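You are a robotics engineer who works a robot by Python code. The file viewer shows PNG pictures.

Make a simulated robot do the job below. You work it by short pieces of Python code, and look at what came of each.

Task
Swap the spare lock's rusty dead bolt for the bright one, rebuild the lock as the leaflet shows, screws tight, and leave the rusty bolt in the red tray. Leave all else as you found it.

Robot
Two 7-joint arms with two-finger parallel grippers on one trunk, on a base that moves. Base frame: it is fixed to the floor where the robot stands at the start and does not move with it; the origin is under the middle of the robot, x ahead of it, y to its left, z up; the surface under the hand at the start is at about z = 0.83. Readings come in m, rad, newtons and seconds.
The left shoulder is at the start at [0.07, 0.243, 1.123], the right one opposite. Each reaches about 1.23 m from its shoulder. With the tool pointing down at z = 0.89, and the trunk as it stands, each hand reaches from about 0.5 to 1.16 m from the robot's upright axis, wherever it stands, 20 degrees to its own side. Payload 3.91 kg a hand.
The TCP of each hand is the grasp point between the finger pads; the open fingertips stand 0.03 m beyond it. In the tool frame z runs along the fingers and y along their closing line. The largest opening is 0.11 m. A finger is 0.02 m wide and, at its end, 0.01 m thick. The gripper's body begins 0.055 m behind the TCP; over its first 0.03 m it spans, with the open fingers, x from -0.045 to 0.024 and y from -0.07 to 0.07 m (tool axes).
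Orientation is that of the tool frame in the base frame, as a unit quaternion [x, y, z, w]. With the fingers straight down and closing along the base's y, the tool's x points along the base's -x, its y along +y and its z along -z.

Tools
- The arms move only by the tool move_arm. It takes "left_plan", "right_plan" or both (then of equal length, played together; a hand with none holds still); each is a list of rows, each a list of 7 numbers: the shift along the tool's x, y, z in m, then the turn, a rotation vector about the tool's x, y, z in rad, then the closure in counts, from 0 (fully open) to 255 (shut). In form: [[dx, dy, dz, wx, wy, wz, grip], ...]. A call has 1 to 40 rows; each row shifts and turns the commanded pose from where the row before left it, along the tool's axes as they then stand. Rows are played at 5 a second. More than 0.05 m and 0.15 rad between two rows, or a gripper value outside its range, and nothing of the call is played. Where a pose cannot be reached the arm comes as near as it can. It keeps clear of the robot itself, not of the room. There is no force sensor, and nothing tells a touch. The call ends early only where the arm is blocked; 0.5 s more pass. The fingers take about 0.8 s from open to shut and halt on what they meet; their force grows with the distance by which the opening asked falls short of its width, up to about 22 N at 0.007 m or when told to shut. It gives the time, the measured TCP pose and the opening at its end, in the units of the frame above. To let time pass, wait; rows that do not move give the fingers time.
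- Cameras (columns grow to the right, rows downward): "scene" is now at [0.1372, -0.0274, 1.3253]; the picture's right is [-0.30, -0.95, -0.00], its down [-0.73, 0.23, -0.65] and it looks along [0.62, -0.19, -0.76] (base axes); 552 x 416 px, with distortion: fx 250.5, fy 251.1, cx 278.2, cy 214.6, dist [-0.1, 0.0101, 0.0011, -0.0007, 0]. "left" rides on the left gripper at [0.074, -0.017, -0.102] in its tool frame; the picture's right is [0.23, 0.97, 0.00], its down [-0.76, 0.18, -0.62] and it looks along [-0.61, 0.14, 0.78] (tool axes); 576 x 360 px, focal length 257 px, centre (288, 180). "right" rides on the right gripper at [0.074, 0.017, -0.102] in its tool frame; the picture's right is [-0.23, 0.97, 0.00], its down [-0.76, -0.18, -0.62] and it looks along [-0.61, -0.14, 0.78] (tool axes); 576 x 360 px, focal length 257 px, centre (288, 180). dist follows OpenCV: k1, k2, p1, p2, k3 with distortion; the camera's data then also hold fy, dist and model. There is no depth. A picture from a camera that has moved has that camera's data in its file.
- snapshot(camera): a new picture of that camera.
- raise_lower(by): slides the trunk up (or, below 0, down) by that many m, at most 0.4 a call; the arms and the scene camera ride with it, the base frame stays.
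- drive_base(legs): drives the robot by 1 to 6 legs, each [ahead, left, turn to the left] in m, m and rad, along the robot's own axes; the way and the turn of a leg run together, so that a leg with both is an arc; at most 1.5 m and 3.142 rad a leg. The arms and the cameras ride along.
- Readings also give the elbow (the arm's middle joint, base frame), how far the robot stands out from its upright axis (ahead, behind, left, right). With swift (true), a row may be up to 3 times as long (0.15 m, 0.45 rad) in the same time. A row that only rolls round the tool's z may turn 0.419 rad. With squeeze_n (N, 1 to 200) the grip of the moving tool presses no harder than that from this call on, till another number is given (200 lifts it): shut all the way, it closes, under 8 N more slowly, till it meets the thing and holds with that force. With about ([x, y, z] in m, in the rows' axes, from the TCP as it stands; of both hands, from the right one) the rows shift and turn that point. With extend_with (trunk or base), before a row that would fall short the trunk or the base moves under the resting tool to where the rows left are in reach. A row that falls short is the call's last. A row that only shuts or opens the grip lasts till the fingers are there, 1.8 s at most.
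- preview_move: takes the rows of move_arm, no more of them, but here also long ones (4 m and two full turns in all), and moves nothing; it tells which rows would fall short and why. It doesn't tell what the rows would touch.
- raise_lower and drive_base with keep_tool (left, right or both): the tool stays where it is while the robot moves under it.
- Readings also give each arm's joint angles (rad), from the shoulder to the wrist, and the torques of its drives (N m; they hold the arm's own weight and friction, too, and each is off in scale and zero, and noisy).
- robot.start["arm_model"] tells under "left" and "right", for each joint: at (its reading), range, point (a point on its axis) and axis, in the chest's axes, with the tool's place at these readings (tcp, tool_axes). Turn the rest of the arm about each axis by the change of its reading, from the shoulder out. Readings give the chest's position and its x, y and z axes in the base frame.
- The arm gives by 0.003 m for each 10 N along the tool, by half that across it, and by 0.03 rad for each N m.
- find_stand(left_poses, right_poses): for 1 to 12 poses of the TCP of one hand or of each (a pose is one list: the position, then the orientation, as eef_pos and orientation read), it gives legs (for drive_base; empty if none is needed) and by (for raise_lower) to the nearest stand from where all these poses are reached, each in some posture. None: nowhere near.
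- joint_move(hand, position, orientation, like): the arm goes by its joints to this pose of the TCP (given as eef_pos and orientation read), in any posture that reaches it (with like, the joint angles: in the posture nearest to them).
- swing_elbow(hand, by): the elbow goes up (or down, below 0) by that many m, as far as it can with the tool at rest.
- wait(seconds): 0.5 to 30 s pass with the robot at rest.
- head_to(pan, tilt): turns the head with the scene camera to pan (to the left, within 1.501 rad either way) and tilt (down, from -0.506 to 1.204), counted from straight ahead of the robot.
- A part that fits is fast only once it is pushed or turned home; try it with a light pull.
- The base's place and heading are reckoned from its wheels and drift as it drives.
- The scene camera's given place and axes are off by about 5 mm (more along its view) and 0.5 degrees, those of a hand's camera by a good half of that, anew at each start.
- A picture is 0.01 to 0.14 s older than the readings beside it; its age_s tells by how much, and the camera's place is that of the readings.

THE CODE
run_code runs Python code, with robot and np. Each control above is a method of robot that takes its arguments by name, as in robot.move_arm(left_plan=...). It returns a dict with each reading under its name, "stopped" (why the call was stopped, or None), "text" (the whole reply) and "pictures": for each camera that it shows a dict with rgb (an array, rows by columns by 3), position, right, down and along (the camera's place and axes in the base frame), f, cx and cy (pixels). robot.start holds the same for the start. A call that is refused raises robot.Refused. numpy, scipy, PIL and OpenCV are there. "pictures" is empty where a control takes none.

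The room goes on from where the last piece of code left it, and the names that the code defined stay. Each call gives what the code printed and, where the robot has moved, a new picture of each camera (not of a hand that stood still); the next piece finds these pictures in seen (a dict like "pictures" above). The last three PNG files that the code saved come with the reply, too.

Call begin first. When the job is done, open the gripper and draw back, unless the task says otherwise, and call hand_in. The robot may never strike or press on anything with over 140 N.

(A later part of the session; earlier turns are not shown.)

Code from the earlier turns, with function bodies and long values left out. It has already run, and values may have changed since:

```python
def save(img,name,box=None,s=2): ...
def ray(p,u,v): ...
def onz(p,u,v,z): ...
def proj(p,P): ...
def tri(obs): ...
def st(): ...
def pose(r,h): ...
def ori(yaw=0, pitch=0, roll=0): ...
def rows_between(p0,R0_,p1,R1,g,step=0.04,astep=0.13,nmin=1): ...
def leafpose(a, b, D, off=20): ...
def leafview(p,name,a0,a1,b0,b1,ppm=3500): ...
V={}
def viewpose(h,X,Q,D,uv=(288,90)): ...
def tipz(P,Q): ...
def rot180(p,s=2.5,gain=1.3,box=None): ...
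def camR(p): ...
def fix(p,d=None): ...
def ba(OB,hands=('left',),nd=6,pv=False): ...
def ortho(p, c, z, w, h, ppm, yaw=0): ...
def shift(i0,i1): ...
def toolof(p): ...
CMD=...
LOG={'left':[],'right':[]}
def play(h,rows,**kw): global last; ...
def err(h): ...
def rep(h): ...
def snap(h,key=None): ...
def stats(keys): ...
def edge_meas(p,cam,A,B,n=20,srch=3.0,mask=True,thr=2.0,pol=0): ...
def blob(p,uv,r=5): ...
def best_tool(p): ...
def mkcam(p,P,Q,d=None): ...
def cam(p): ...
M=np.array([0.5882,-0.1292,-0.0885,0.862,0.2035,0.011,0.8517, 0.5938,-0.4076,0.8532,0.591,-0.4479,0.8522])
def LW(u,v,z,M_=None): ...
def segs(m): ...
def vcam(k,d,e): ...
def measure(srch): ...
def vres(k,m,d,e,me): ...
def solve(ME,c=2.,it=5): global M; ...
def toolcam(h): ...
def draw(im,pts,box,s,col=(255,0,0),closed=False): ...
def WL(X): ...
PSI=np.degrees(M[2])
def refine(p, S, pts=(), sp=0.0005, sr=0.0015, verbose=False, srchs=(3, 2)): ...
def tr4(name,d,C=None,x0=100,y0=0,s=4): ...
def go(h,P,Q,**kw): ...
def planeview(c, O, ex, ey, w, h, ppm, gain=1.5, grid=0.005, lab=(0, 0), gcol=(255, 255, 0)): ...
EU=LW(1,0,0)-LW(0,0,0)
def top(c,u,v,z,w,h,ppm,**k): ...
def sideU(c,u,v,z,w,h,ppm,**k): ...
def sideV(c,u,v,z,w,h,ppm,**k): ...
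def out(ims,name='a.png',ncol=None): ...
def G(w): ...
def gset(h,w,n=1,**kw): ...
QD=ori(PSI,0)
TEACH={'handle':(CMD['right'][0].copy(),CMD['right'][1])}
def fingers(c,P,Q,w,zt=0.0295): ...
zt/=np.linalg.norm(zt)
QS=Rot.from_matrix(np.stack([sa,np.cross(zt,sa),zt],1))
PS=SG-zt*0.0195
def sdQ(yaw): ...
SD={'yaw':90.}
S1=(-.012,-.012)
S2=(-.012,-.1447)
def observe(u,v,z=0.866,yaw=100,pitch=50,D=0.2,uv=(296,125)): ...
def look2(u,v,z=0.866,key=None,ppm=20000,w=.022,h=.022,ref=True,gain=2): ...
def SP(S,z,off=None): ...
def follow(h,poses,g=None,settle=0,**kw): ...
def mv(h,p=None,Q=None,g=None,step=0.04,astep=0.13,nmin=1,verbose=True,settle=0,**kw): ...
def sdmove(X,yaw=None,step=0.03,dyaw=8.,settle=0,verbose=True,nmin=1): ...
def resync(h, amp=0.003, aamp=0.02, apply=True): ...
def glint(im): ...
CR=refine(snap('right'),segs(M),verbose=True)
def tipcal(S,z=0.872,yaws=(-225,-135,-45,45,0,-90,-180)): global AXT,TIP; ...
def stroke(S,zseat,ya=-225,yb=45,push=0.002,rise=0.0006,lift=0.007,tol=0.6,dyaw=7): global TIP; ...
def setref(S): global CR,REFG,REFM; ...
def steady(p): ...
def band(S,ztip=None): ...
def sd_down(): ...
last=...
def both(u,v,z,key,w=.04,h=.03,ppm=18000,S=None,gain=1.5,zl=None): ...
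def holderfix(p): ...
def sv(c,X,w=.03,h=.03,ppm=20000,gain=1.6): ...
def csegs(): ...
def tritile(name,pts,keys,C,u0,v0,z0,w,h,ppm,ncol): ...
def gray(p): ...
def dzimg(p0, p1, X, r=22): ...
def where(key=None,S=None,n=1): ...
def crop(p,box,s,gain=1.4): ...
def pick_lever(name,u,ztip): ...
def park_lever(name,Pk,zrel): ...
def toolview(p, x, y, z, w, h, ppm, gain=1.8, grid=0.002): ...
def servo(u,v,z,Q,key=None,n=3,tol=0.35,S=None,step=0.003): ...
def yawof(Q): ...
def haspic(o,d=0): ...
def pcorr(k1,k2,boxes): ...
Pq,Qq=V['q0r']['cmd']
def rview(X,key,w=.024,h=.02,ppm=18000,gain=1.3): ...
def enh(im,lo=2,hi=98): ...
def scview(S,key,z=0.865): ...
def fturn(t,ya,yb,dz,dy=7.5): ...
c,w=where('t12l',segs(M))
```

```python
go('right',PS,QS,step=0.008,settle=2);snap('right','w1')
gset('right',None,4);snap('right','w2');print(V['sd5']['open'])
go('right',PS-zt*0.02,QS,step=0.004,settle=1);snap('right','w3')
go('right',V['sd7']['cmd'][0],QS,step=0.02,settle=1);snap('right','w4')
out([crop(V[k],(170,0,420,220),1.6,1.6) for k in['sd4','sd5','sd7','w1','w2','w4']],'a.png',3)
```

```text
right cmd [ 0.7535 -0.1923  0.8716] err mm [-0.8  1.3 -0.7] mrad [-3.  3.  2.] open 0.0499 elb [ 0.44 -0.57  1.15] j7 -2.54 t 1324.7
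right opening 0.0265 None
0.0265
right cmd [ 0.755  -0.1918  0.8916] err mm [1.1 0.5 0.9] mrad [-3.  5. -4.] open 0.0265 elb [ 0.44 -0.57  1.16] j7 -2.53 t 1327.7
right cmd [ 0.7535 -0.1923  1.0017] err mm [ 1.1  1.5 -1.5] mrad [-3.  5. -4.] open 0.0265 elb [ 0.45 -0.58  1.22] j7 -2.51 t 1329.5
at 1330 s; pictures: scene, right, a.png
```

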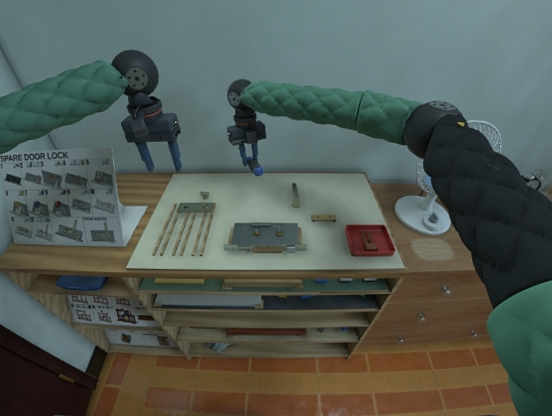

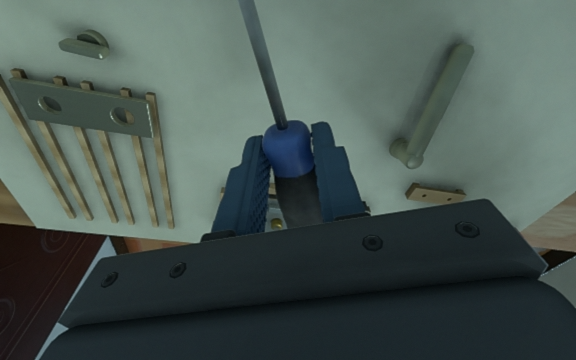

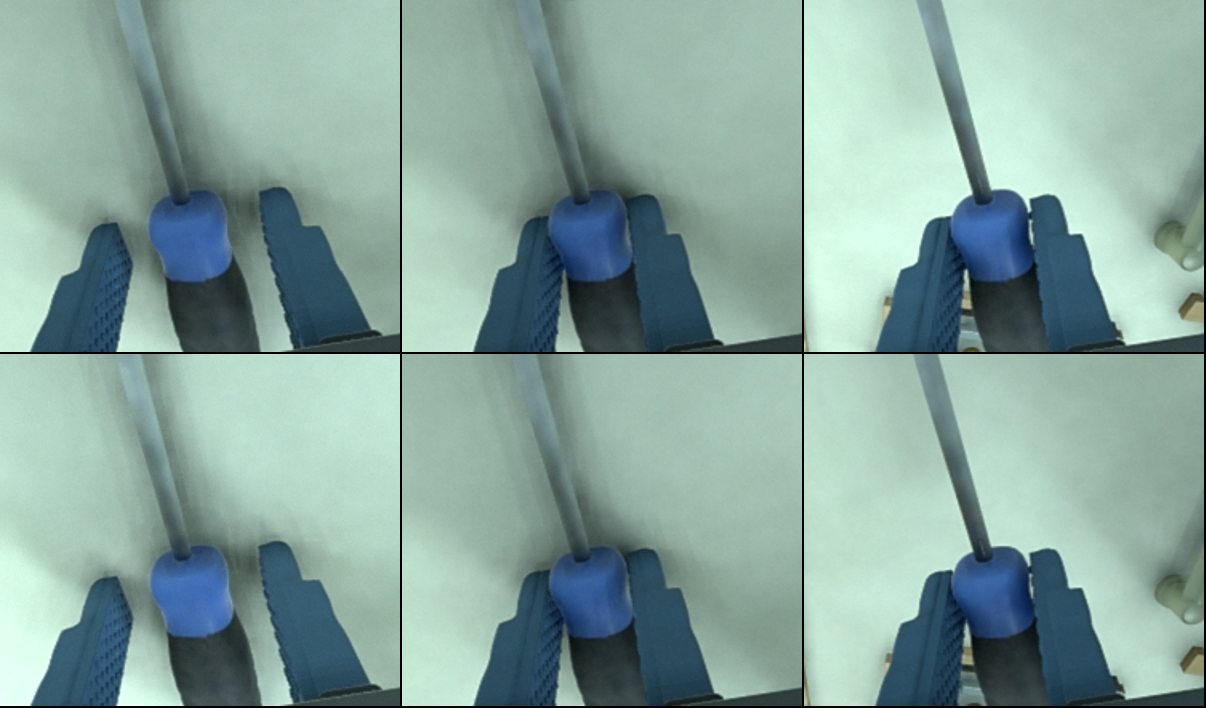

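```python
go('right',LW(.08,-.1,1.06),ori(150,20))
go('right',LW(.03,-.1,1.06),ori(105,55))
go('right',*TEACH['handover_r'],settle=2)
print(last['right_joint angles'],WL(TEACH['handover_r'][0]),WL(TEACH['handover_l'][0]))
go('left',LW(-.04,.05,1.18),QD)
go('left',*V['ho1']['cmd'],settle=1)
resync('left')
snap('left','w5')
out([crop(V[k],(150,0,450,230),2,1.6) for k in['ho1','w5']],'a.png')
pcorr('ho1','w5',[(255,80,315,140)])
```

```text
right cmd [ 0.6583 -0.2378  1.06  ] err mm [-0.3  1.5  0.9] mrad [ 2.  1. -3.] open 0.0265 elb [ 0.41 -0.68  1.23] j7 -1.57 t 1331.6
right cmd [ 0.6085 -0.2333  1.06  ] err mm [ 0.2 -0.5  0.8] mrad [-1.  2.  2.] open 0.0265 elb [ 0.34 -0.78  1.13] j7 -1.00 t 1333.6
right cmd [ 0.5786 -0.23    1.05  ] err mm [-0.1  1.1  0. ] mrad [ 1. -1. -6.] open 0.0265 elb [ 0.24 -0.8   0.97] j7 -1.19 t 1335.4
[0.911, 0.693, -1.07, 1.927, 2.351, -0.543, -1.192] [ 0.     -0.0995  1.05  ] [ 0.0015 -0.0793  1.104 ]
left cmd [ 0.5525 -0.0775  1.18  ] err mm [ 0.8 -1.  -1.2] mrad [ 0.  4. -7.] open 0.0599 elb [0.37 0.38 1.28] j7 1.19 t 1337.1
left cmd [ 0.5008 -0.2033  1.18  ] err mm [-0.2 -0.  -1.5] mrad [ 2.  4. -7.] open 0.0599 elb [0.44 0.29 1.29] j7 1.44 t 1339.2
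left resync [ 0.1 -0.1 -0.3 -0.1 -0.5 -7.1] sd [0.6 0.5 0.4 1.7 1.6 1.6]
(255, 80) [-0.9  -0.17] 0.99
at 1345 s; pictures: scene, right, left, a.png
```

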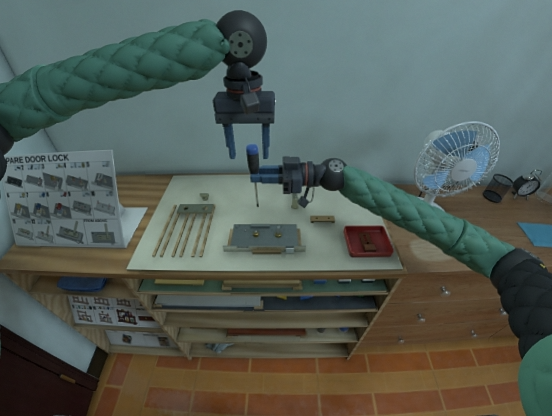

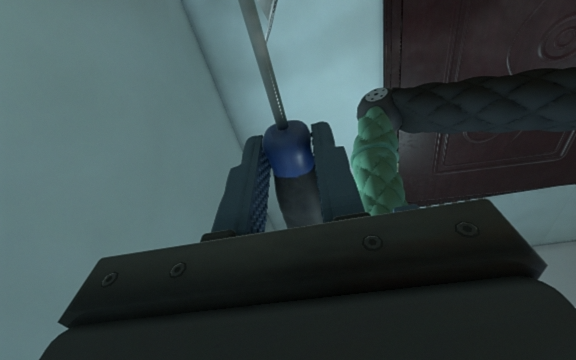

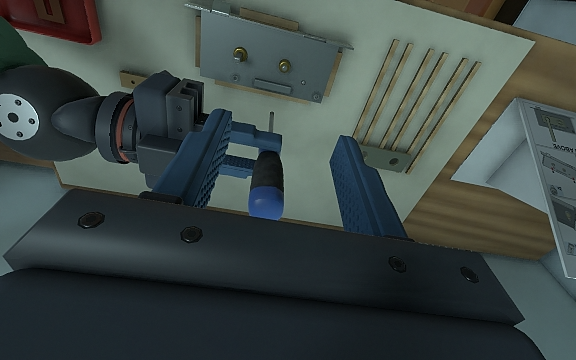

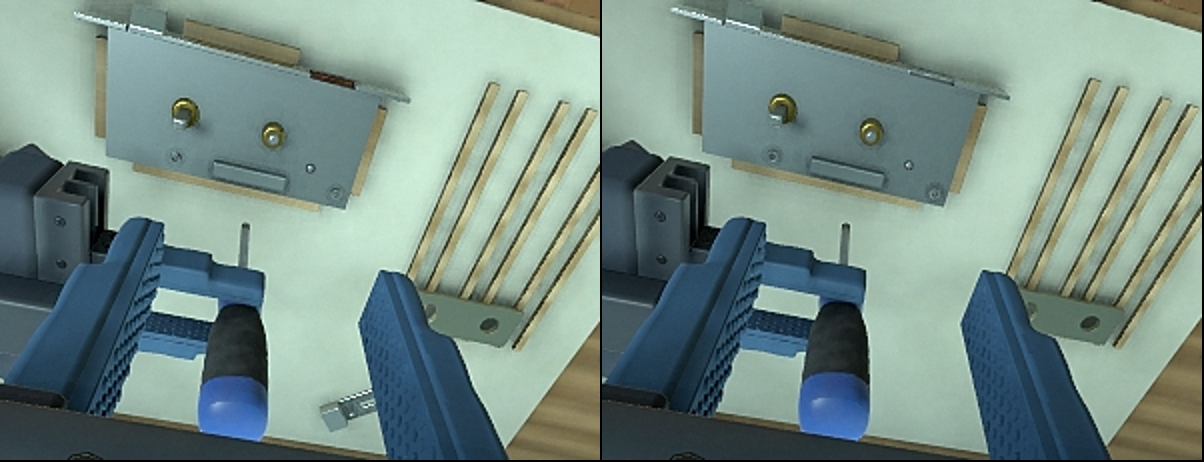

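```python
Pl=LW(.0015,-.0793,1.104)
go('left',Pl+[0,0,0.076],QD)
go('left',Pl,QD,step=0.012,settle=2);snap('left','w6')
out([crop(V[k],(150,0,450,230),2,1.6) for k in['ho2','w6']],'a.png')
pcorr('ho2','w6',[(250,100,320,200)])
```

```text
left cmd [ 0.582 -0.21   1.18 ] err mm [-0.4  0.6 -0.1] mrad [ 4.  4. -1.] open 0.0599 elb [0.45 0.27 1.29] j7 1.30 t 1346.5
left cmd [ 0.5821 -0.21    1.104 ] err mm [0.  0.1 0.3] mrad [ 4.  4. -1.] open 0.0599 elb [0.45 0.28 1.25] j7 1.31 t 1348.5
(250, 100) [-1.09 -3.09] 1.0
at 1349 s; pictures: scene, right, left, a.png
```

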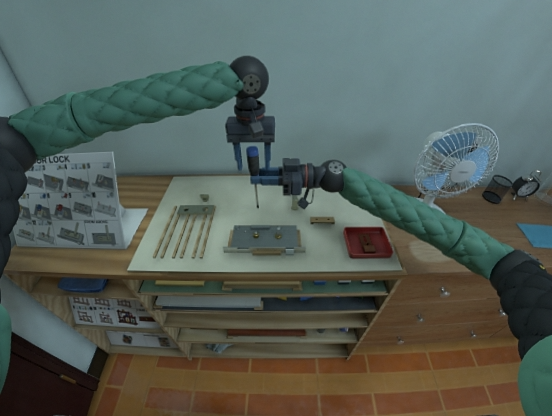

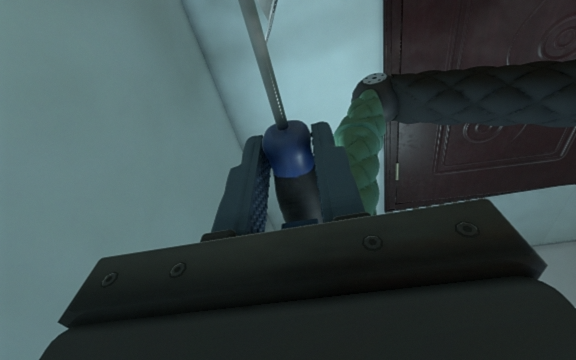

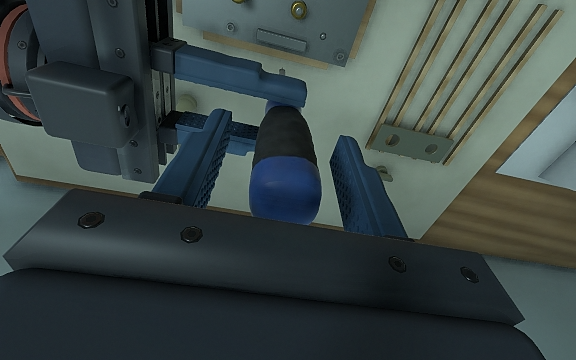

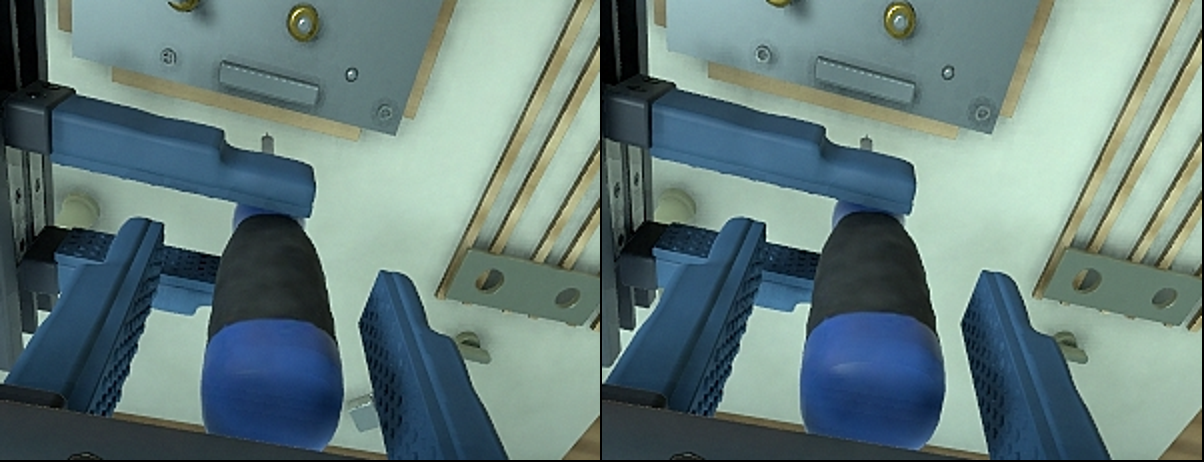

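```python
go('left',Pl+EU*-0.0007+[0,0,-0.0007],QD,step=0.012,settle=2)
gset('left',None,4,squeeze_n=200);snap('left','w7')
assert 0.026<last['left_opening']<0.032
gset('right',0.06,3);snap('left','w8')
PRh,QRh=CMD['right'][0].copy(),CMD['right'][1]
go('right',PRh+QRh.apply([0,0,-0.08]),QRh,step=0.015,settle=1);snap('left','w9');snap('right','w9r')
out([crop(V[k],(200,20,380,230),2,1.6) for k in['ho4','w7','w8','w9']],'a.png')
```

```text
left cmd [ 0.5814 -0.21    1.1033] err mm [-1.   0.8  0.6] mrad [ 4.  4. -1.] open 0.0599 elb [0.45 0.28 1.25] j7 1.31 t 1349.2
left opening 0.0292 None
right opening 0.0595 None
right cmd [ 0.5713 -0.3097  1.05  ] err mm [ 1.3  1.3 -0.8] mrad [ 4. -0. -3.] open 0.0595 elb [ 0.19 -0.85  0.98] j7 -1.26 t 1354.1
at 1354 s; pictures: scene, right, left, a.png
```

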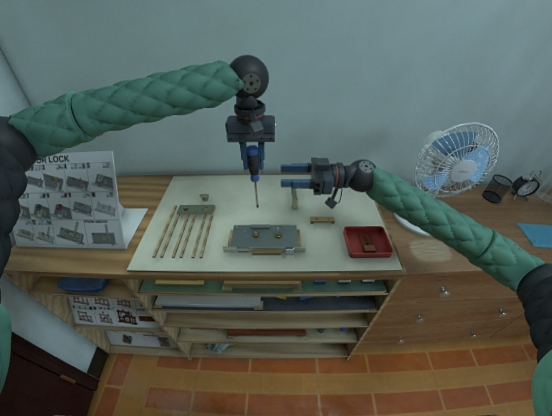

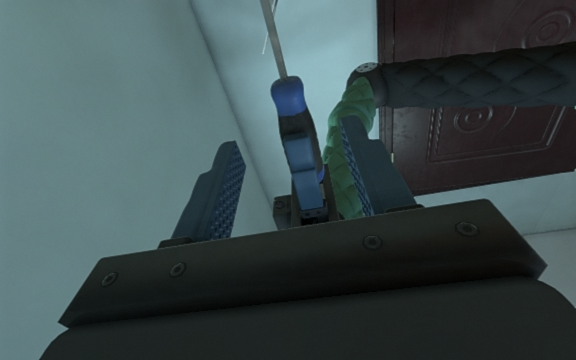

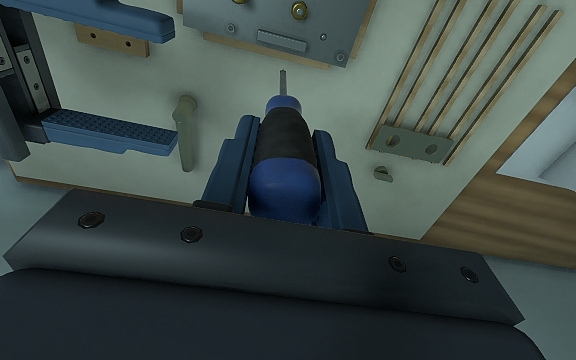

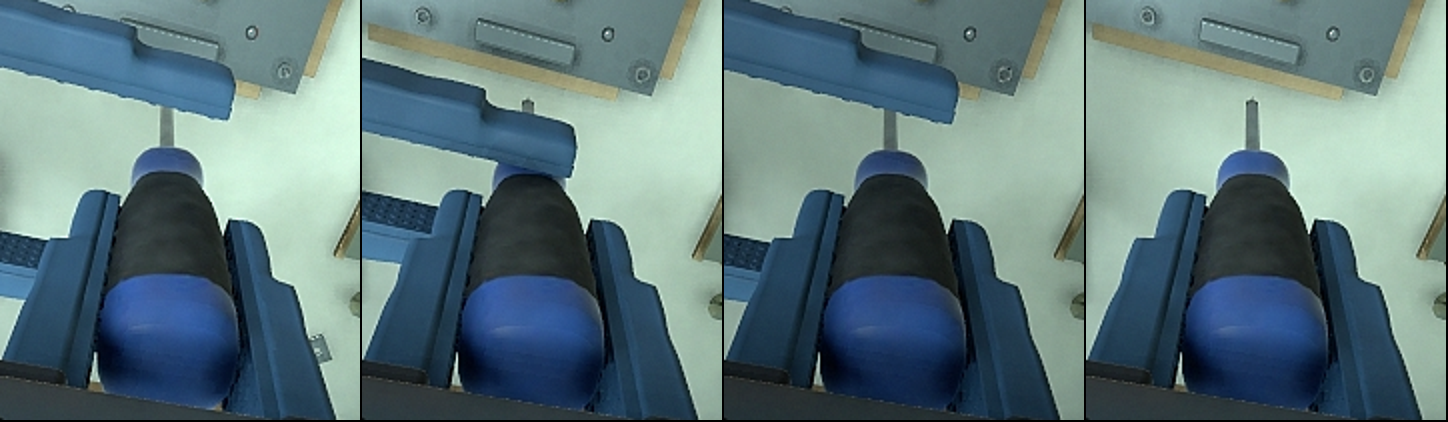

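```python
go('right',LW(-.03,-.27,1.03),ori(PSI+80,70))
Po2,Qo2=V['e1r']['cmd']
go('right',LW(-.03,-.25,0.97),Qo2,g=0)
go('right',Po2+[0,0,0.03],Qo2,step=0.015)
go('right',Po2,Qo2,step=0.008,settle=2)
print(last['right_joint angles'])
TIP=np.array([-0.0008,-0.0020,0.174]);AXT=TIP/np.linalg.norm(TIP);SD['yaw']=0;OFF=np.zeros(3)
setref(S2)
sdmove(SP(S2,0.925),0,step=0.015)
sdmove(SP(S2,0.877),0,step=0.008,settle=2)
b=band(S2);print(b[:2]);out([b[2]],'a.png')
```

```text
right cmd [ 0.5332 -0.3971  1.0301] err mm [-0.4  0.2  0.8] mrad [ 5. -2. -5.] open 0.0595 elb [ 0.14 -0.93  1.1 ] j7 -0.88 t 1355.2
right cmd [ 0.535  -0.3771  0.97  ] err mm [-0.2  0.7 -1.1] mrad [ 3. -3. -1.] open 0.1097 elb [ 0.18 -0.92  1.14] j7 -0.21 t 1357.1
right cmd [ 0.5384 -0.3368  0.9332] err mm [ 0.7  2.2 -0.3] mrad [ 3. -3. -1.] open 0.1097 elb [ 0.21 -0.89  1.12] j7 -0.11 t 1358.3
right cmd [ 0.5383 -0.3369  0.9032] err mm [0.2 0.6 0.6] mrad [ 3. -3. -1.] open 0.1097 elb [ 0.21 -0.89  1.1 ] j7 -0.12 t 1359.8
[1.216, 0.923, -1.553, 2.096, 1.335, -0.576, -0.122]
refine [-0.   0.1  0.1 -0.2 -0.3  0. ] n 34 med 0.31
left cmd [ 0.5626 -0.2739  1.099 ] err mm [ 0.1  0.2 -0.6] mrad [2. 4. 1.] open 0.0292 elb [0.47 0.22 1.25] j7 1.40 t 1361.4
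left cmd [ 0.5626 -0.2739  1.051 ] err mm [-0.4  1.8 -0.9] mrad [2. 4. 1.] open 0.0292 elb [0.47 0.22 1.22] j7 1.40 t 1363.8
(894.7, 0.0)
at 1364 s; pictures: scene, right, left, a.png
```

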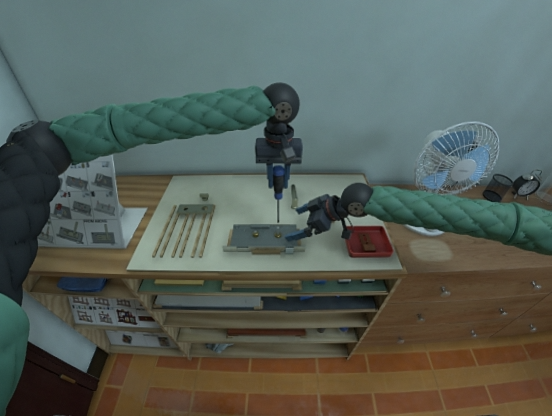

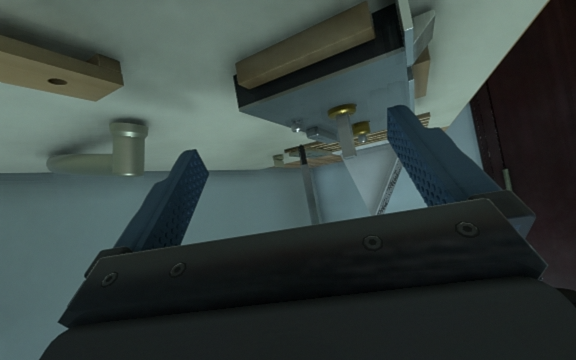

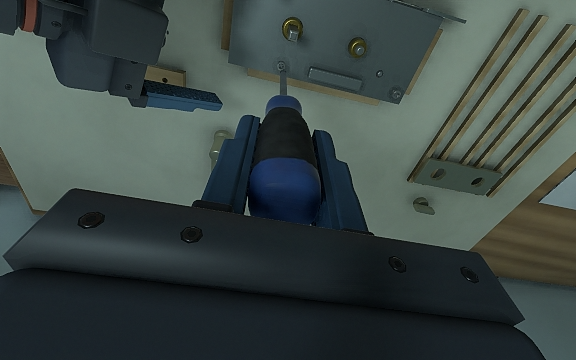

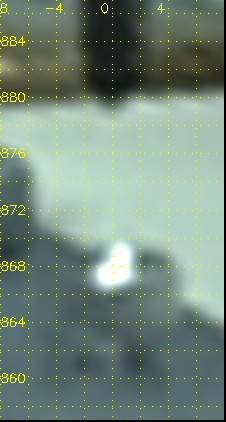

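```python
TIP[2]-=0.0024
tipcal(S2,z=0.874,yaws=(0,-90,-180,-225,-135,-45,45))
ims=look2(S2[0],S2[1],0.872,'w10')
c=refine(V['w10l'],segs(M))
out(ims+[top(c,S2[0],S2[1],.869,.02,.02,20000,gain=2.4)],'a.png')
```

```text
x [ 0.1 -0.9 -2.8 -1.9 -0.4 -0.6 -0.9] fit [-1.13 -0.98  0.12] res [ 0.4 -0.3 -0.8  0.2  1.  -0.4 -0. ] dz [0.8 0.8 0.5 1.4 0.5 0.9 0.4]
TIP [-0.0018 -0.0019  0.1709]
at 1381 s; pictures: scene, left, a.png
```

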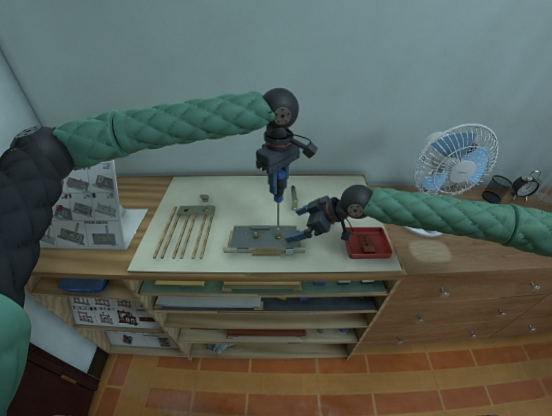

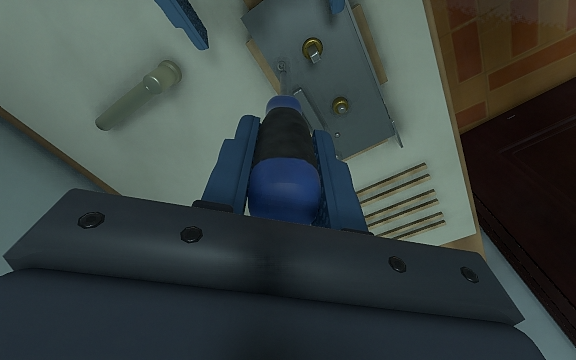

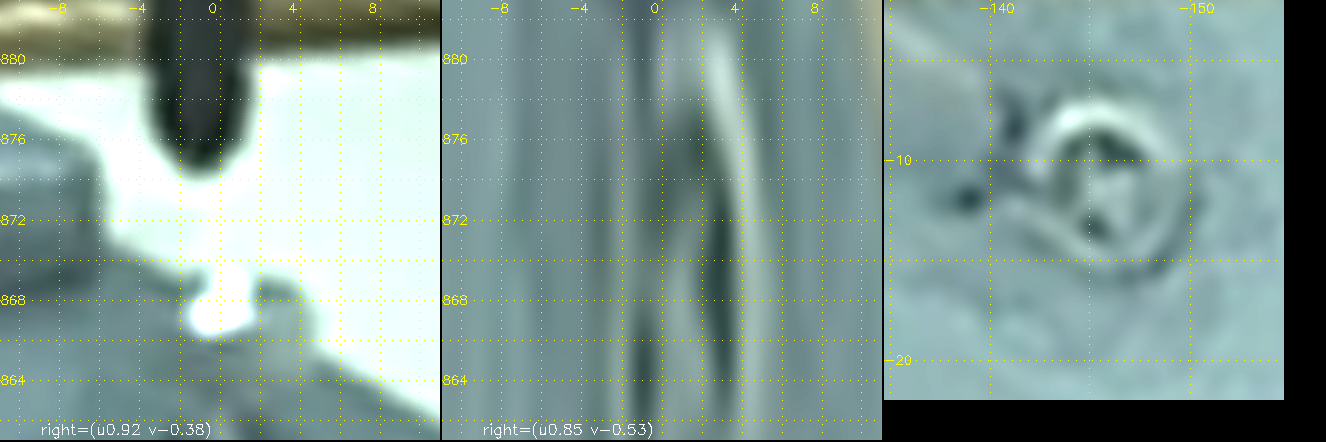

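```python
OFF=np.array([0.0009,-0.0014,0])
ims=[]
for y in(45,0,-90):
    sdmove(SP(S2,0.872),y,settle=2,verbose=False);b=band(S2)
    p=snap('left');c=refine(p,segs(M));t_=WL(c['tool'][0]+c['tool'][1].apply(TIP))*1000
    print(y,'band',b[:2],'tip by left cam',t_.round(1))
    ims+=[top(c,S2[0],S2[1],.869,.02,.02,18000,gain=2.2),b[2]]
out(ims[::2]+ims[1::2],'a.png',3)
```

```text
45 band (887.2, 0.47) tip by left cam [ -11.  -144.5  872.1]
0 band (886.57, 0.28) tip by left cam [ -11.8 -143.4  871.8]
-90 band (887.35, 0.35) tip by left cam [ -11.3 -144.5  871.9]
at 1387 s; pictures: scene, left, a.png
```

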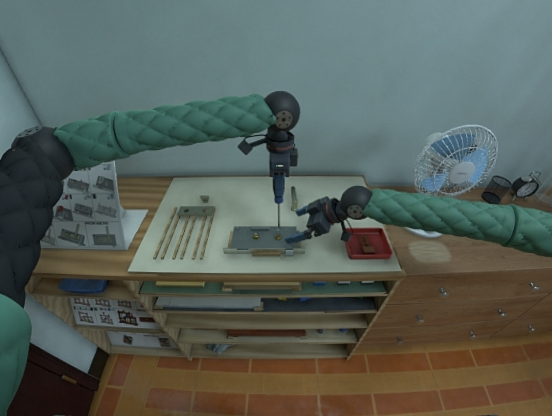

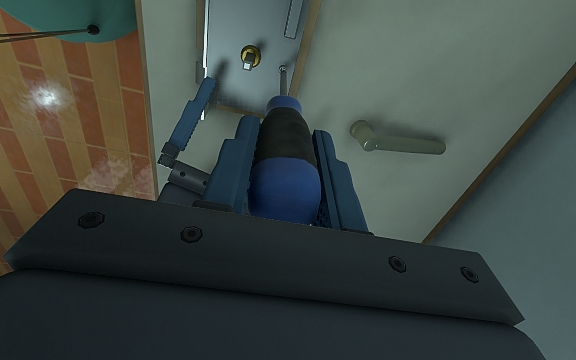

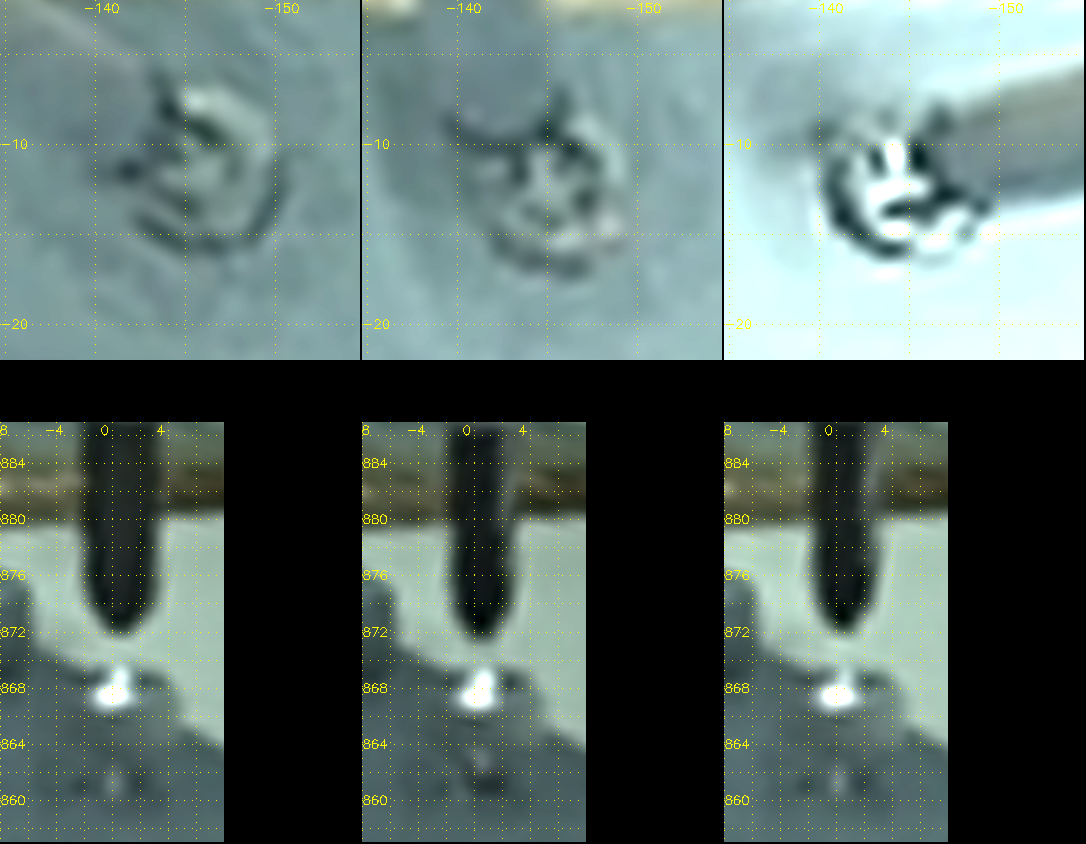

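```python
OFF=np.array([0.0005,-0.0022,0])
zs=0.8657
ok,ims,zs=stroke(S2,zs,ya=45,yb=-225,push=0.002,rise=-0.0006)
print(ok,zs);out(ims,'a.png')
```

```text
seek 30 (882.1, 0.42)
 seek 15 (881.01, 0.56)
above (887.59, 0.18) seat (881.01, 0.56) end (880.48, 0.44) tq -0.79 lifted (886.29, -0.35) TIPz 0.1709 elb 1.2237 t 1402.4
True 0.86548
at 1402 s; pictures: scene, left, a.png
```

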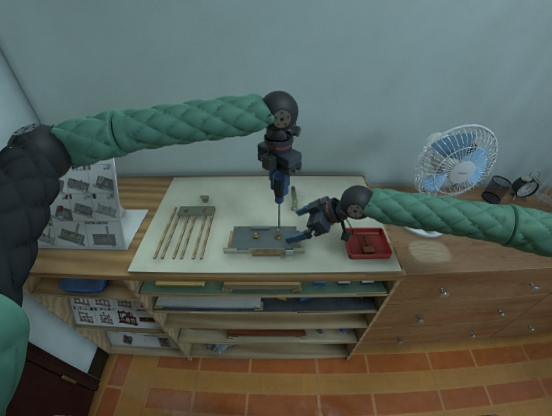

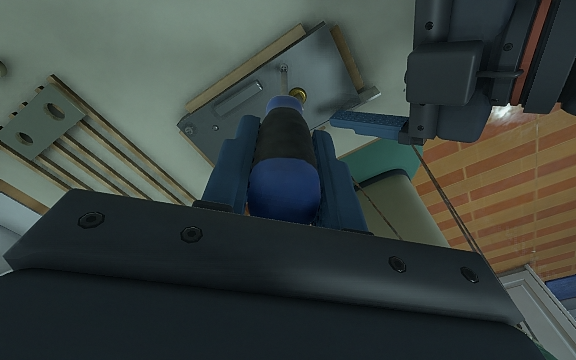

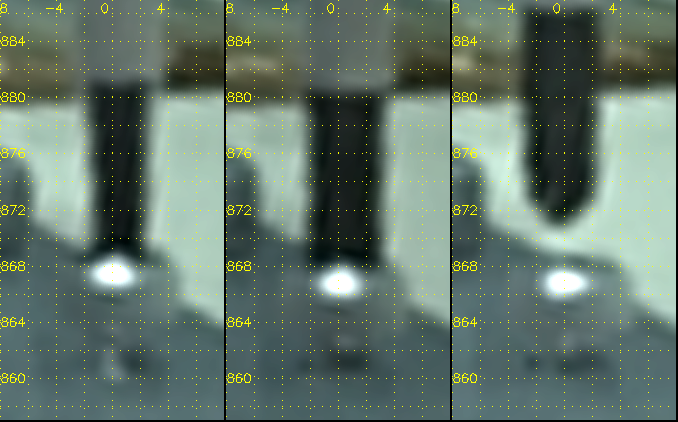

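```python
allim=[]
for i in range(4):
    ok,ims,zs=stroke(S2,zs,ya=45,yb=-225,push=0.002,rise=-0.0006)
    print(ok,round(zs,4));allim+=[ims[-1]]
    if not ok:break
out(allim,'a.png')
```

```text
above (887.57, -0.3) seat (880.53, 0.35) end (879.98, 0.37) tq -0.43 lifted (886.68, -0.67) TIPz 0.1709 elb 1.2317 t 1420.3
True 0.865
above (887.37, -0.97) seat (880.07, 0.31) end (879.42, 0.27) tq -0.88 lifted (885.87, 0.01) TIPz 0.1706 elb 1.2209 t 1438.2
True 0.8644
above (885.91, -0.93) seat (879.45, 0.26) end (878.86, 0.26) tq -0.97 lifted (885.87, 0.72) TIPz 0.1710 elb 1.2267 t 1456.4
True 0.8639
above (883.5, -2.61) seat (878.56, 0.32) end (878.24, 0.24) tq -0.9 lifted (887.15, 0.41) TIPz 0.1726 elb 1.2232 t 1475.0
True 0.8632
at 1475 s; pictures: scene, a.png
```

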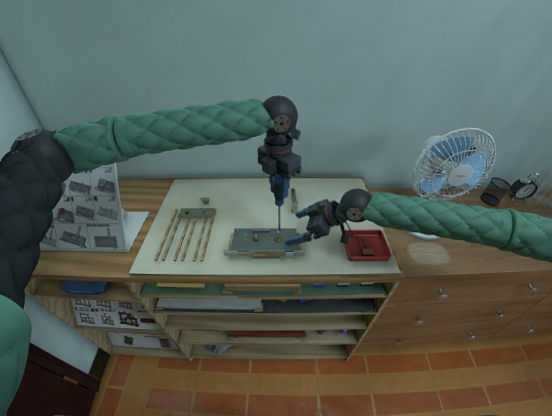

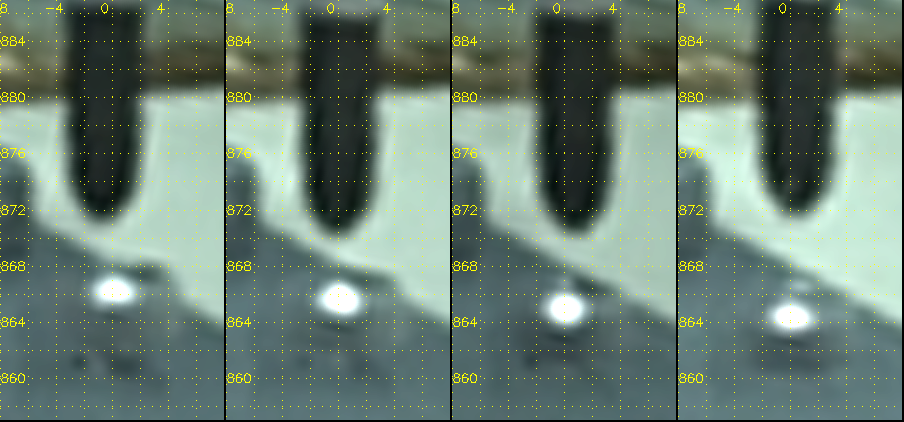

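```python
tipcal(S2,z=0.872,yaws=(-225,-180,-135,-90,-45,0,45))
b=band(S2);print(b[:2]);snap('left','w11')
out([b[2],crop(V['w9'],(230,40,340,230),2.2,1.6),crop(V['w11'],(230,40,340,230),2.2,1.6)],'a.png')
```

```text
x [ 0.6  1.6  1.4  1.2  0.7 -0.  -0.4] fit [0.62 0.41 0.84] res [-0.1  0.2 -0.2 -0.1  0.1  0.  -0.1] dz [1.8 2.1 2.2 2.2 2.2 1.7 1.9]
TIP [-0.0014 -0.001   0.1706]
(888.86, -0.18)
at 1486 s; pictures: scene, left, a.png
```

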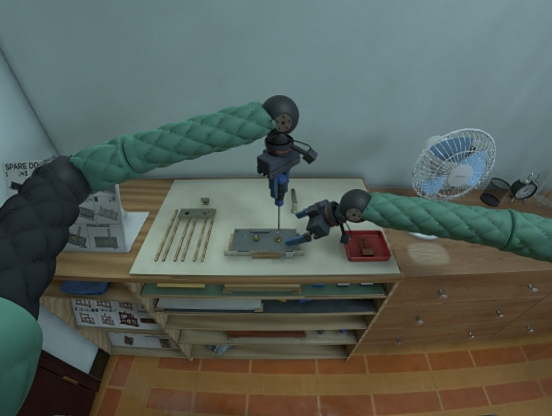

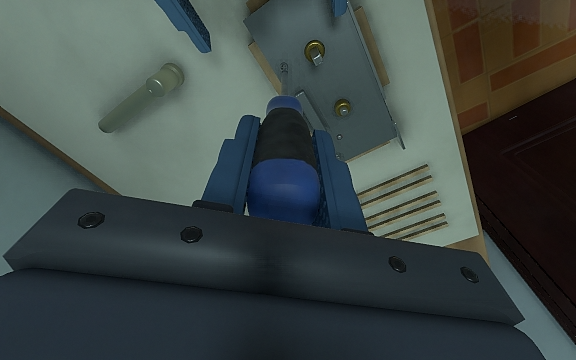

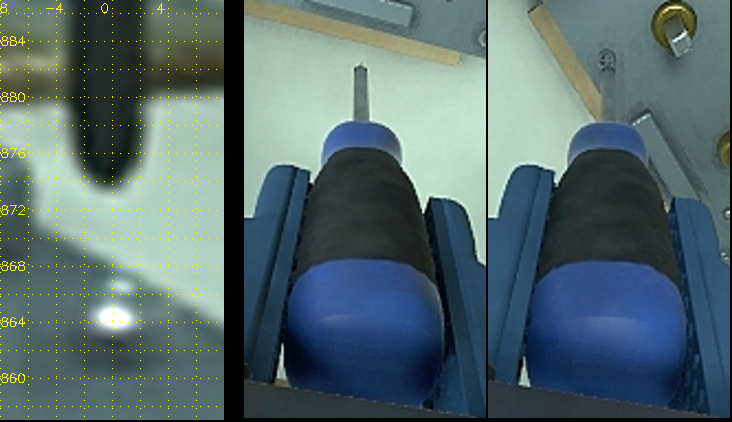

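```python
ok,ims,zs=stroke(S2,zs,ya=45,yb=-225,push=0.002,rise=-0.0006);print(ok,zs)
def seat(S,zseat,ya=45,push=0.002,lift=0.007,tol=0.6):
    sdmove(SP(S,zseat+lift),ya,dyaw=8.5,settle=3,verbose=False);b0=band(S)
    sdmove(SP(S,zseat-push),step=0.002,settle=1,verbose=False);b1=band(S);y=ya;exp=(zseat+.015)*1000
    while b1[0]-exp>tol and abs(y-ya)<100:
        y-=15;sdmove(SP(S,zseat-push*.6),y,dyaw=5,settle=1,verbose=False);b1=band(S);print(' seek',y,b1[:2])
    print('above',b0[:2],'seat',b1[:2]);return b1[0]-exp<=tol
def slow(S,zseat,ys,push=0.002):
    ims=[]
    for y in ys:
        sdmove(SP(S,zseat-push),y,dyaw=5,settle=1,verbose=False);b=band(S);e=err('left')
        print(y,b[:2],'tq7',last['left_joint torques'][6],'yaw err %.0f'%e[1][2],'pos',e[0].round(1),last['stopped']);ims.append(b[2])
    return ims
if ok and seat(S2,zs):
    ims=slow(S2,zs-.0002,range(15,-136,-30));out(ims,'a.png')
```

```text
above (885.42, 1.19) seat (878.22, 0.17) end (877.52, 0.11) tq -0.89 lifted (884.67, -0.01) TIPz 0.1705 elb 1.2136 t 1497.9
True 0.86252
above (884.44, -0.16) seat (877.5, 0.12)
15 (877.4, 0.19) tq7 -0.99 yaw err 2 pos [-2.   1.6  2.7] None
-15 (877.45, -0.06) tq7 -0.91 yaw err 5 pos [-0.3 -0.1  1.7] None
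-45 (877.41, 0.09) tq7 -1.07 yaw err 10 pos [-0.1 -0.6  1.7] None
-75 (877.46, 0.23) tq7 -1.4 yaw err 11 pos [-0.7 -0.3  1.7] None
-105 (877.37, 0.02) tq7 -0.88 yaw err 11 pos [-0.1  0.4  1.8] None
-135 (877.47, 0.09) tq7 -1.06 yaw err 13 pos [-0.4  0.7  1.8] None
at 1516 s; pictures: scene, left, a.png
```

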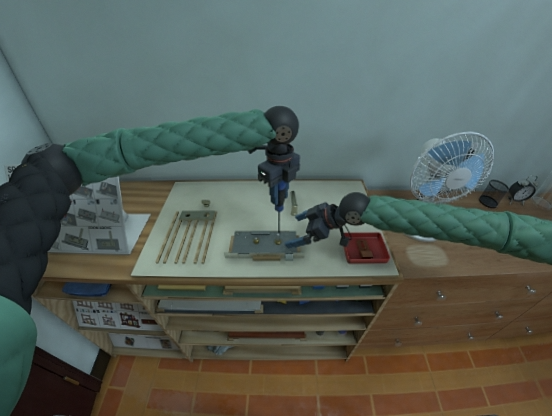

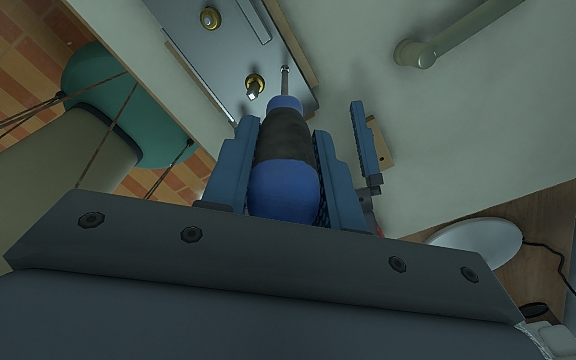

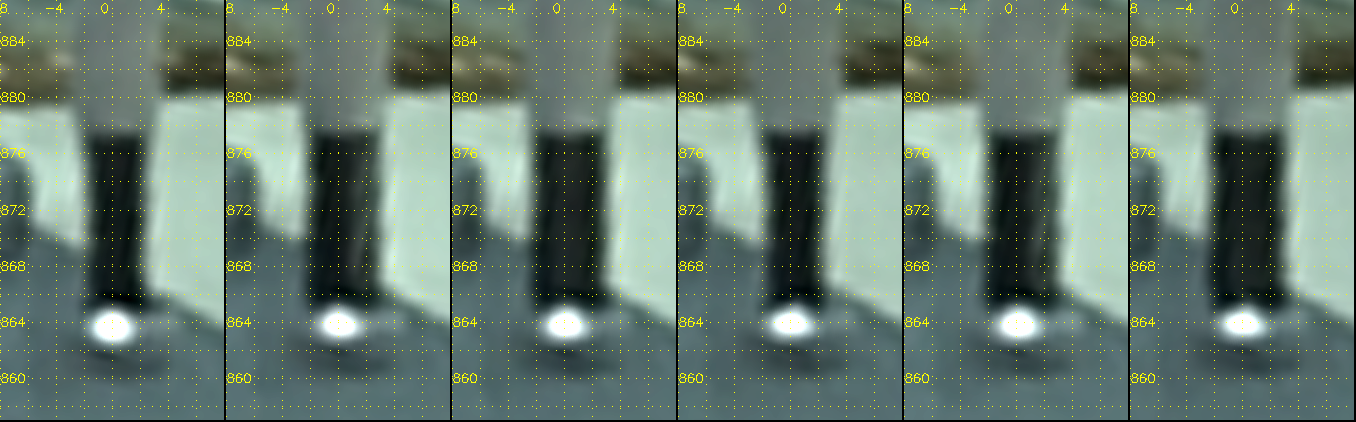

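```python
ims=slow(S2,0.8623,(-150,-165,-180))
sdmove(SP(S2,0.8695),step=0.002,settle=2,verbose=False);print('lifted',band(S2)[:2],err('left')[1].round(0),last['left_joint torques'][6])
for y in(-195,-210,-225):
    sdmove(None,y,dyaw=5,settle=1,verbose=False);print('free',y,'tq7',last['left_joint torques'][6],'yaw err %.0f'%err('left')[1][2])
def probe(S,y,z=0.8623,push=0.0015):
    sdmove(SP(S,z+0.007),y,settle=2,verbose=False)
    sdmove(SP(S,z-push),step=0.002,settle=2,verbose=False);b=band(S);print('probe',y,b[:2],'zerr %.1f'%err('left')[0][2])
    sdmove(SP(S,z+0.007),step=0.002,settle=1,verbose=False);return b[2]
for y in(-225,-180):ims.append(probe(S2,y))
out(ims,'a.png')
```

```text
-150 (877.45, 0.15) tq7 -1.17 yaw err 17 pos [-0.1  0.2  2. ] None
-165 (877.38, 0.27) tq7 -1.36 yaw err 18 pos [ 0.1 -0.1  2. ] None
-180 (877.5, 0.14) tq7 -1.24 yaw err 22 pos [-0.6  0.4  2. ] None
lifted (879.38, -0.51) [ 5.  8. 10.] -0.88
free -195 tq7 -1.16 yaw err 16
free -210 tq7 -1.49 yaw err 20
free -225 tq7 -1.76 yaw err 27
probe -225 (877.93, 0.39) zerr 3.1
probe -180 (878.46, 0.3) zerr 2.3
at 1532 s; pictures: scene, left, a.png
```

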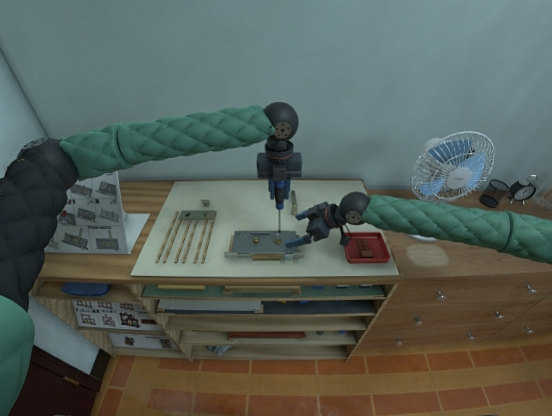

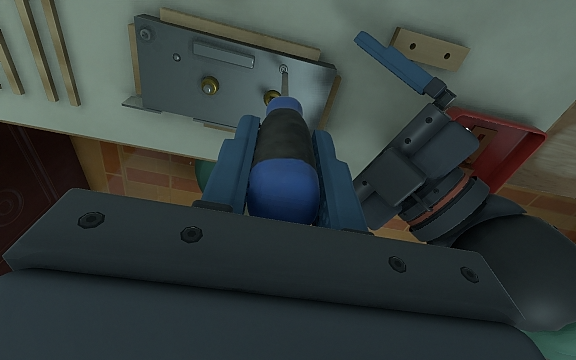

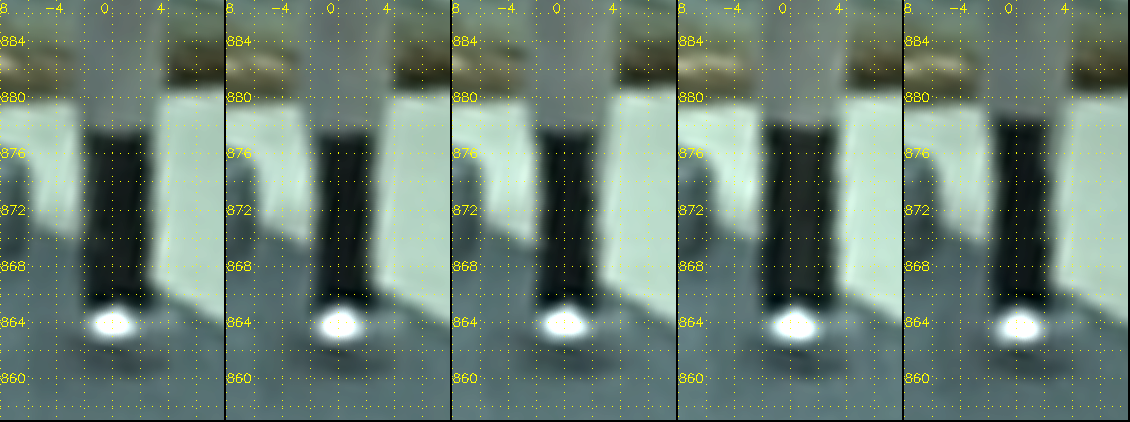

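```python
p=snap('right','w12r');b=band(S2);print(b[:2],err('left'))
V['ref2']=CR
pcorr('ref2','w12r',[(235,0,400,110),(0,30,130,110),(40,110,160,180)])
c=steady(p);print(c['cx']-CR['cx'],c['cy']-CR['cy'])
out([crop(CR,(200,0,460,200),2.6,1.6),crop(p,(200,0,460,200),2.6,1.6)],'a.png')
snap('left','w12l');out([crop(V['w11'],(230,40,340,230),2.2,1.6),crop(V['w12l'],(230,40,340,230),2.2,1.6),b[2]],'b.png')
```

```text
(884.0, 0.73) (array([-0.2521, -0.4079, -0.8649]), array([0.6333, 0.1319, 3.6535]))
(235, 0) [ 0.36 -0.18] 0.79
(0, 30) [ 0.96 -0.4 ] 0.97
(40, 110) [ 0.4  -0.12] 0.92
0.9529419 -0.39938354
at 1532 s; pictures: a.png, b.png
```

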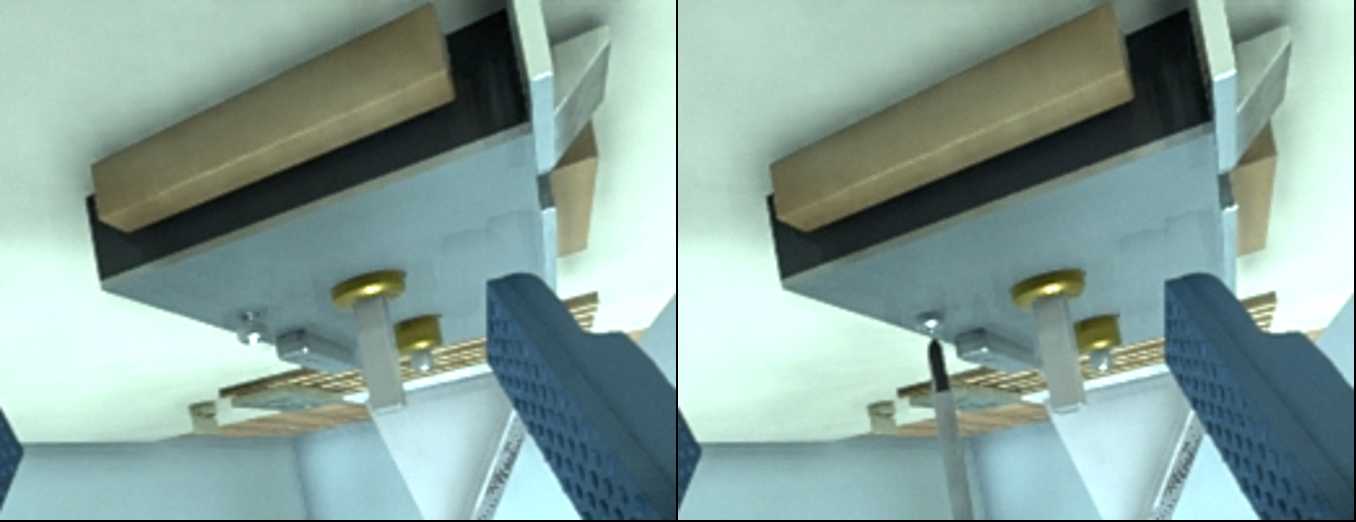

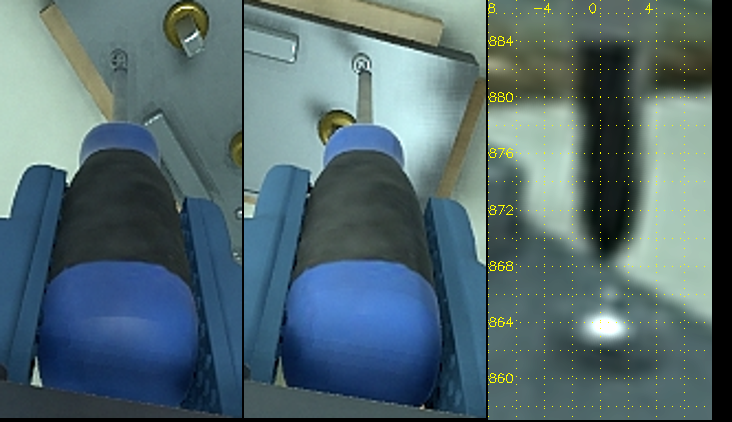

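```python
for P,Q,e,r in LOG['left'][-24:]:
    print(yawof(Q)[0],(WL(P+Q.apply(TIP))*1000).round(1),'e',e.round(1),'r',r.round(0))
```

```text
45 [ -11.5 -147.   861.3] e [-0.5  1.9  2.3] r [-1.  0.  2.]
135 [ -11.6 -146.9  860.7] e [-0.7  1.2  1.3] r [-0. -2.  1.]
135 [ -11.5 -146.9  869.7] e [-0.9  1.9  0.4] r [ 1. -0.  1.]
45 [ -11.4 -147.   869.5] e [-0.9  1.8  0.3] r [-0.  5. -4.]
45 [ -11.4 -146.9  860.5] e [-0.1  1.   1.7] r [-1.  1.  2.]
15 [ -11.5 -146.8  860.3] e [-2.   1.6  2.7] r [-4. -1.  2.]
-15 [ -11.5 -146.8  860.3] e [-0.3 -0.1  1.7] r [-5.  2.  5.]
-45 [ -11.5 -146.8  860.3] e [-0.1 -0.6  1.7] r [ 3.  4. 10.]
-75 [ -11.6 -146.8  860.3] e [-0.7 -0.3  1.7] r [ 2. -0. 11.]
-105 [ -11.6 -146.9  860.3] e [-0.1  0.4  1.8] r [ 4.  5. 11.]
-135 [ -11.5 -147.   860.3] e [-0.4  0.7  1.8] r [ 3.  3. 13.]
-150 [ -11.4 -146.9  860.3] e [-0.1  0.2  2. ] r [ 4.  4. 17.]
-165 [ -11.5 -146.9  860.3] e [ 0.1 -0.1  2. ] r [ 5.  5. 18.]
180 [ -11.4 -146.9  860.3] e [-0.6  0.4  2. ] r [ 0. -2. 22.]
180 [ -11.4 -146.9  869.5] e [ 0.1  0.8 -2.9] r [ 5.  8. 10.]
165 [ -11.4 -146.9  869.5] e [ 0.1  0.4 -3. ] r [ 6.  2. 16.]
150 [ -11.4 -146.9  869.5] e [ 0.2 -0.2 -2.4] r [ 2.  5. 20.]
135 [ -11.4 -146.9  869.5] e [ 0.1 -0.2 -2.3] r [ 1.  1. 27.]
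135 [ -11.5 -146.9  869.3] e [ 0.  -0.2 -2.1] r [ 4.  2. 27.]
135 [ -11.5 -146.9  860.8] e [-0.8  1.1  3.1] r [-1. -5. 21.]
135 [ -11.5 -146.9  869.3] e [ 0.1  0.4 -3.9] r [ 1. -4. 17.]
180 [ -11.5 -147.   869.3] e [ 0.8 -0.5 -2.1] r [1. 2. 6.]
180 [ -11.4 -146.9  860.8] e [-0.1  2.   2.3] r [ 6. -6.  4.]
180 [ -11.5 -147.   869.3] e [-0.3 -0.4 -0.9] r [1. 0. 4.]
at 1532 s; pictures: none, as the robot has not moved
```

```python
sdmove(SP(S2,0.872),-90,verbose=False)
sdmove(SP(S2,0.8695),0,settle=3,verbose=False)
for y in(-5,-10,-15):
    sdmove(None,y,dyaw=5,settle=1,verbose=False);print('free',y,'tq7',last['left_joint torques'][6],'yaw err %.0f'%err('left')[1][2])
sdmove(SP(S2,0.8603),step=0.002,settle=2,verbose=False);print(band(S2)[:2],err('left')[0].round(1))
def tighten(S,zseat,dy=10,lim=20,ymin=-225,push=0.002):
    y=SD['yaw']
    while y-dy>=ymin:
        y-=dy;sdmove(SP(S,zseat-push),y,dyaw=5,settle=1,verbose=False);b=band(S);e=err('left');tq=last['left_joint torques'][6]
        print(y,b[:2],'tq7',tq,'yaw err %.0f'%e[1][2],'pos',e[0].round(1),last['stopped'])
        if e[1][2]>=lim or tq<-1.65: return True
    return False
print(tighten(S2,0.8623,ymin=-105))
```

```text
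free -5 tq7 -0.8 yaw err 7
free -10 tq7 -0.76 yaw err 7
free -15 tq7 -0.76 yaw err 7
(880.77, 3.14) [-0.5  1.3  4.7]
-25 (880.74, 3.18) tq7 -0.98 yaw err 8 pos [-0.4  1.2  4.7] None
-35 (880.68, 3.26) tq7 -0.66 yaw err 8 pos [-0.4  1.4  4.7] None
-45 (880.68, 3.6) tq7 -1.22 yaw err 8 pos [-0.1  1.4  4.7] None
-55 (880.74, 3.71) tq7 -0.91 yaw err 8 pos [-0.5  1.7  4.7] None
-65 (880.66, 3.81) tq7 -0.9 yaw err 11 pos [-0.3  1.1  4.7] None
-75 (880.62, 3.83) tq7 -0.91 yaw err 11 pos [-0.6  1.2  4.7] None
-85 (880.61, 3.58) tq7 -0.75 yaw err 9 pos [-0.7  1.2  4.7] None
-95 (880.65, 3.34) tq7 -1.07 yaw err 10 pos [-0.7  1.2  4.7] None
-105 (880.15, 3.3) tq7 -0.88 yaw err 4 pos [-1.   0.   5.5] None
False
at 1550 s; pictures: scene, left
```

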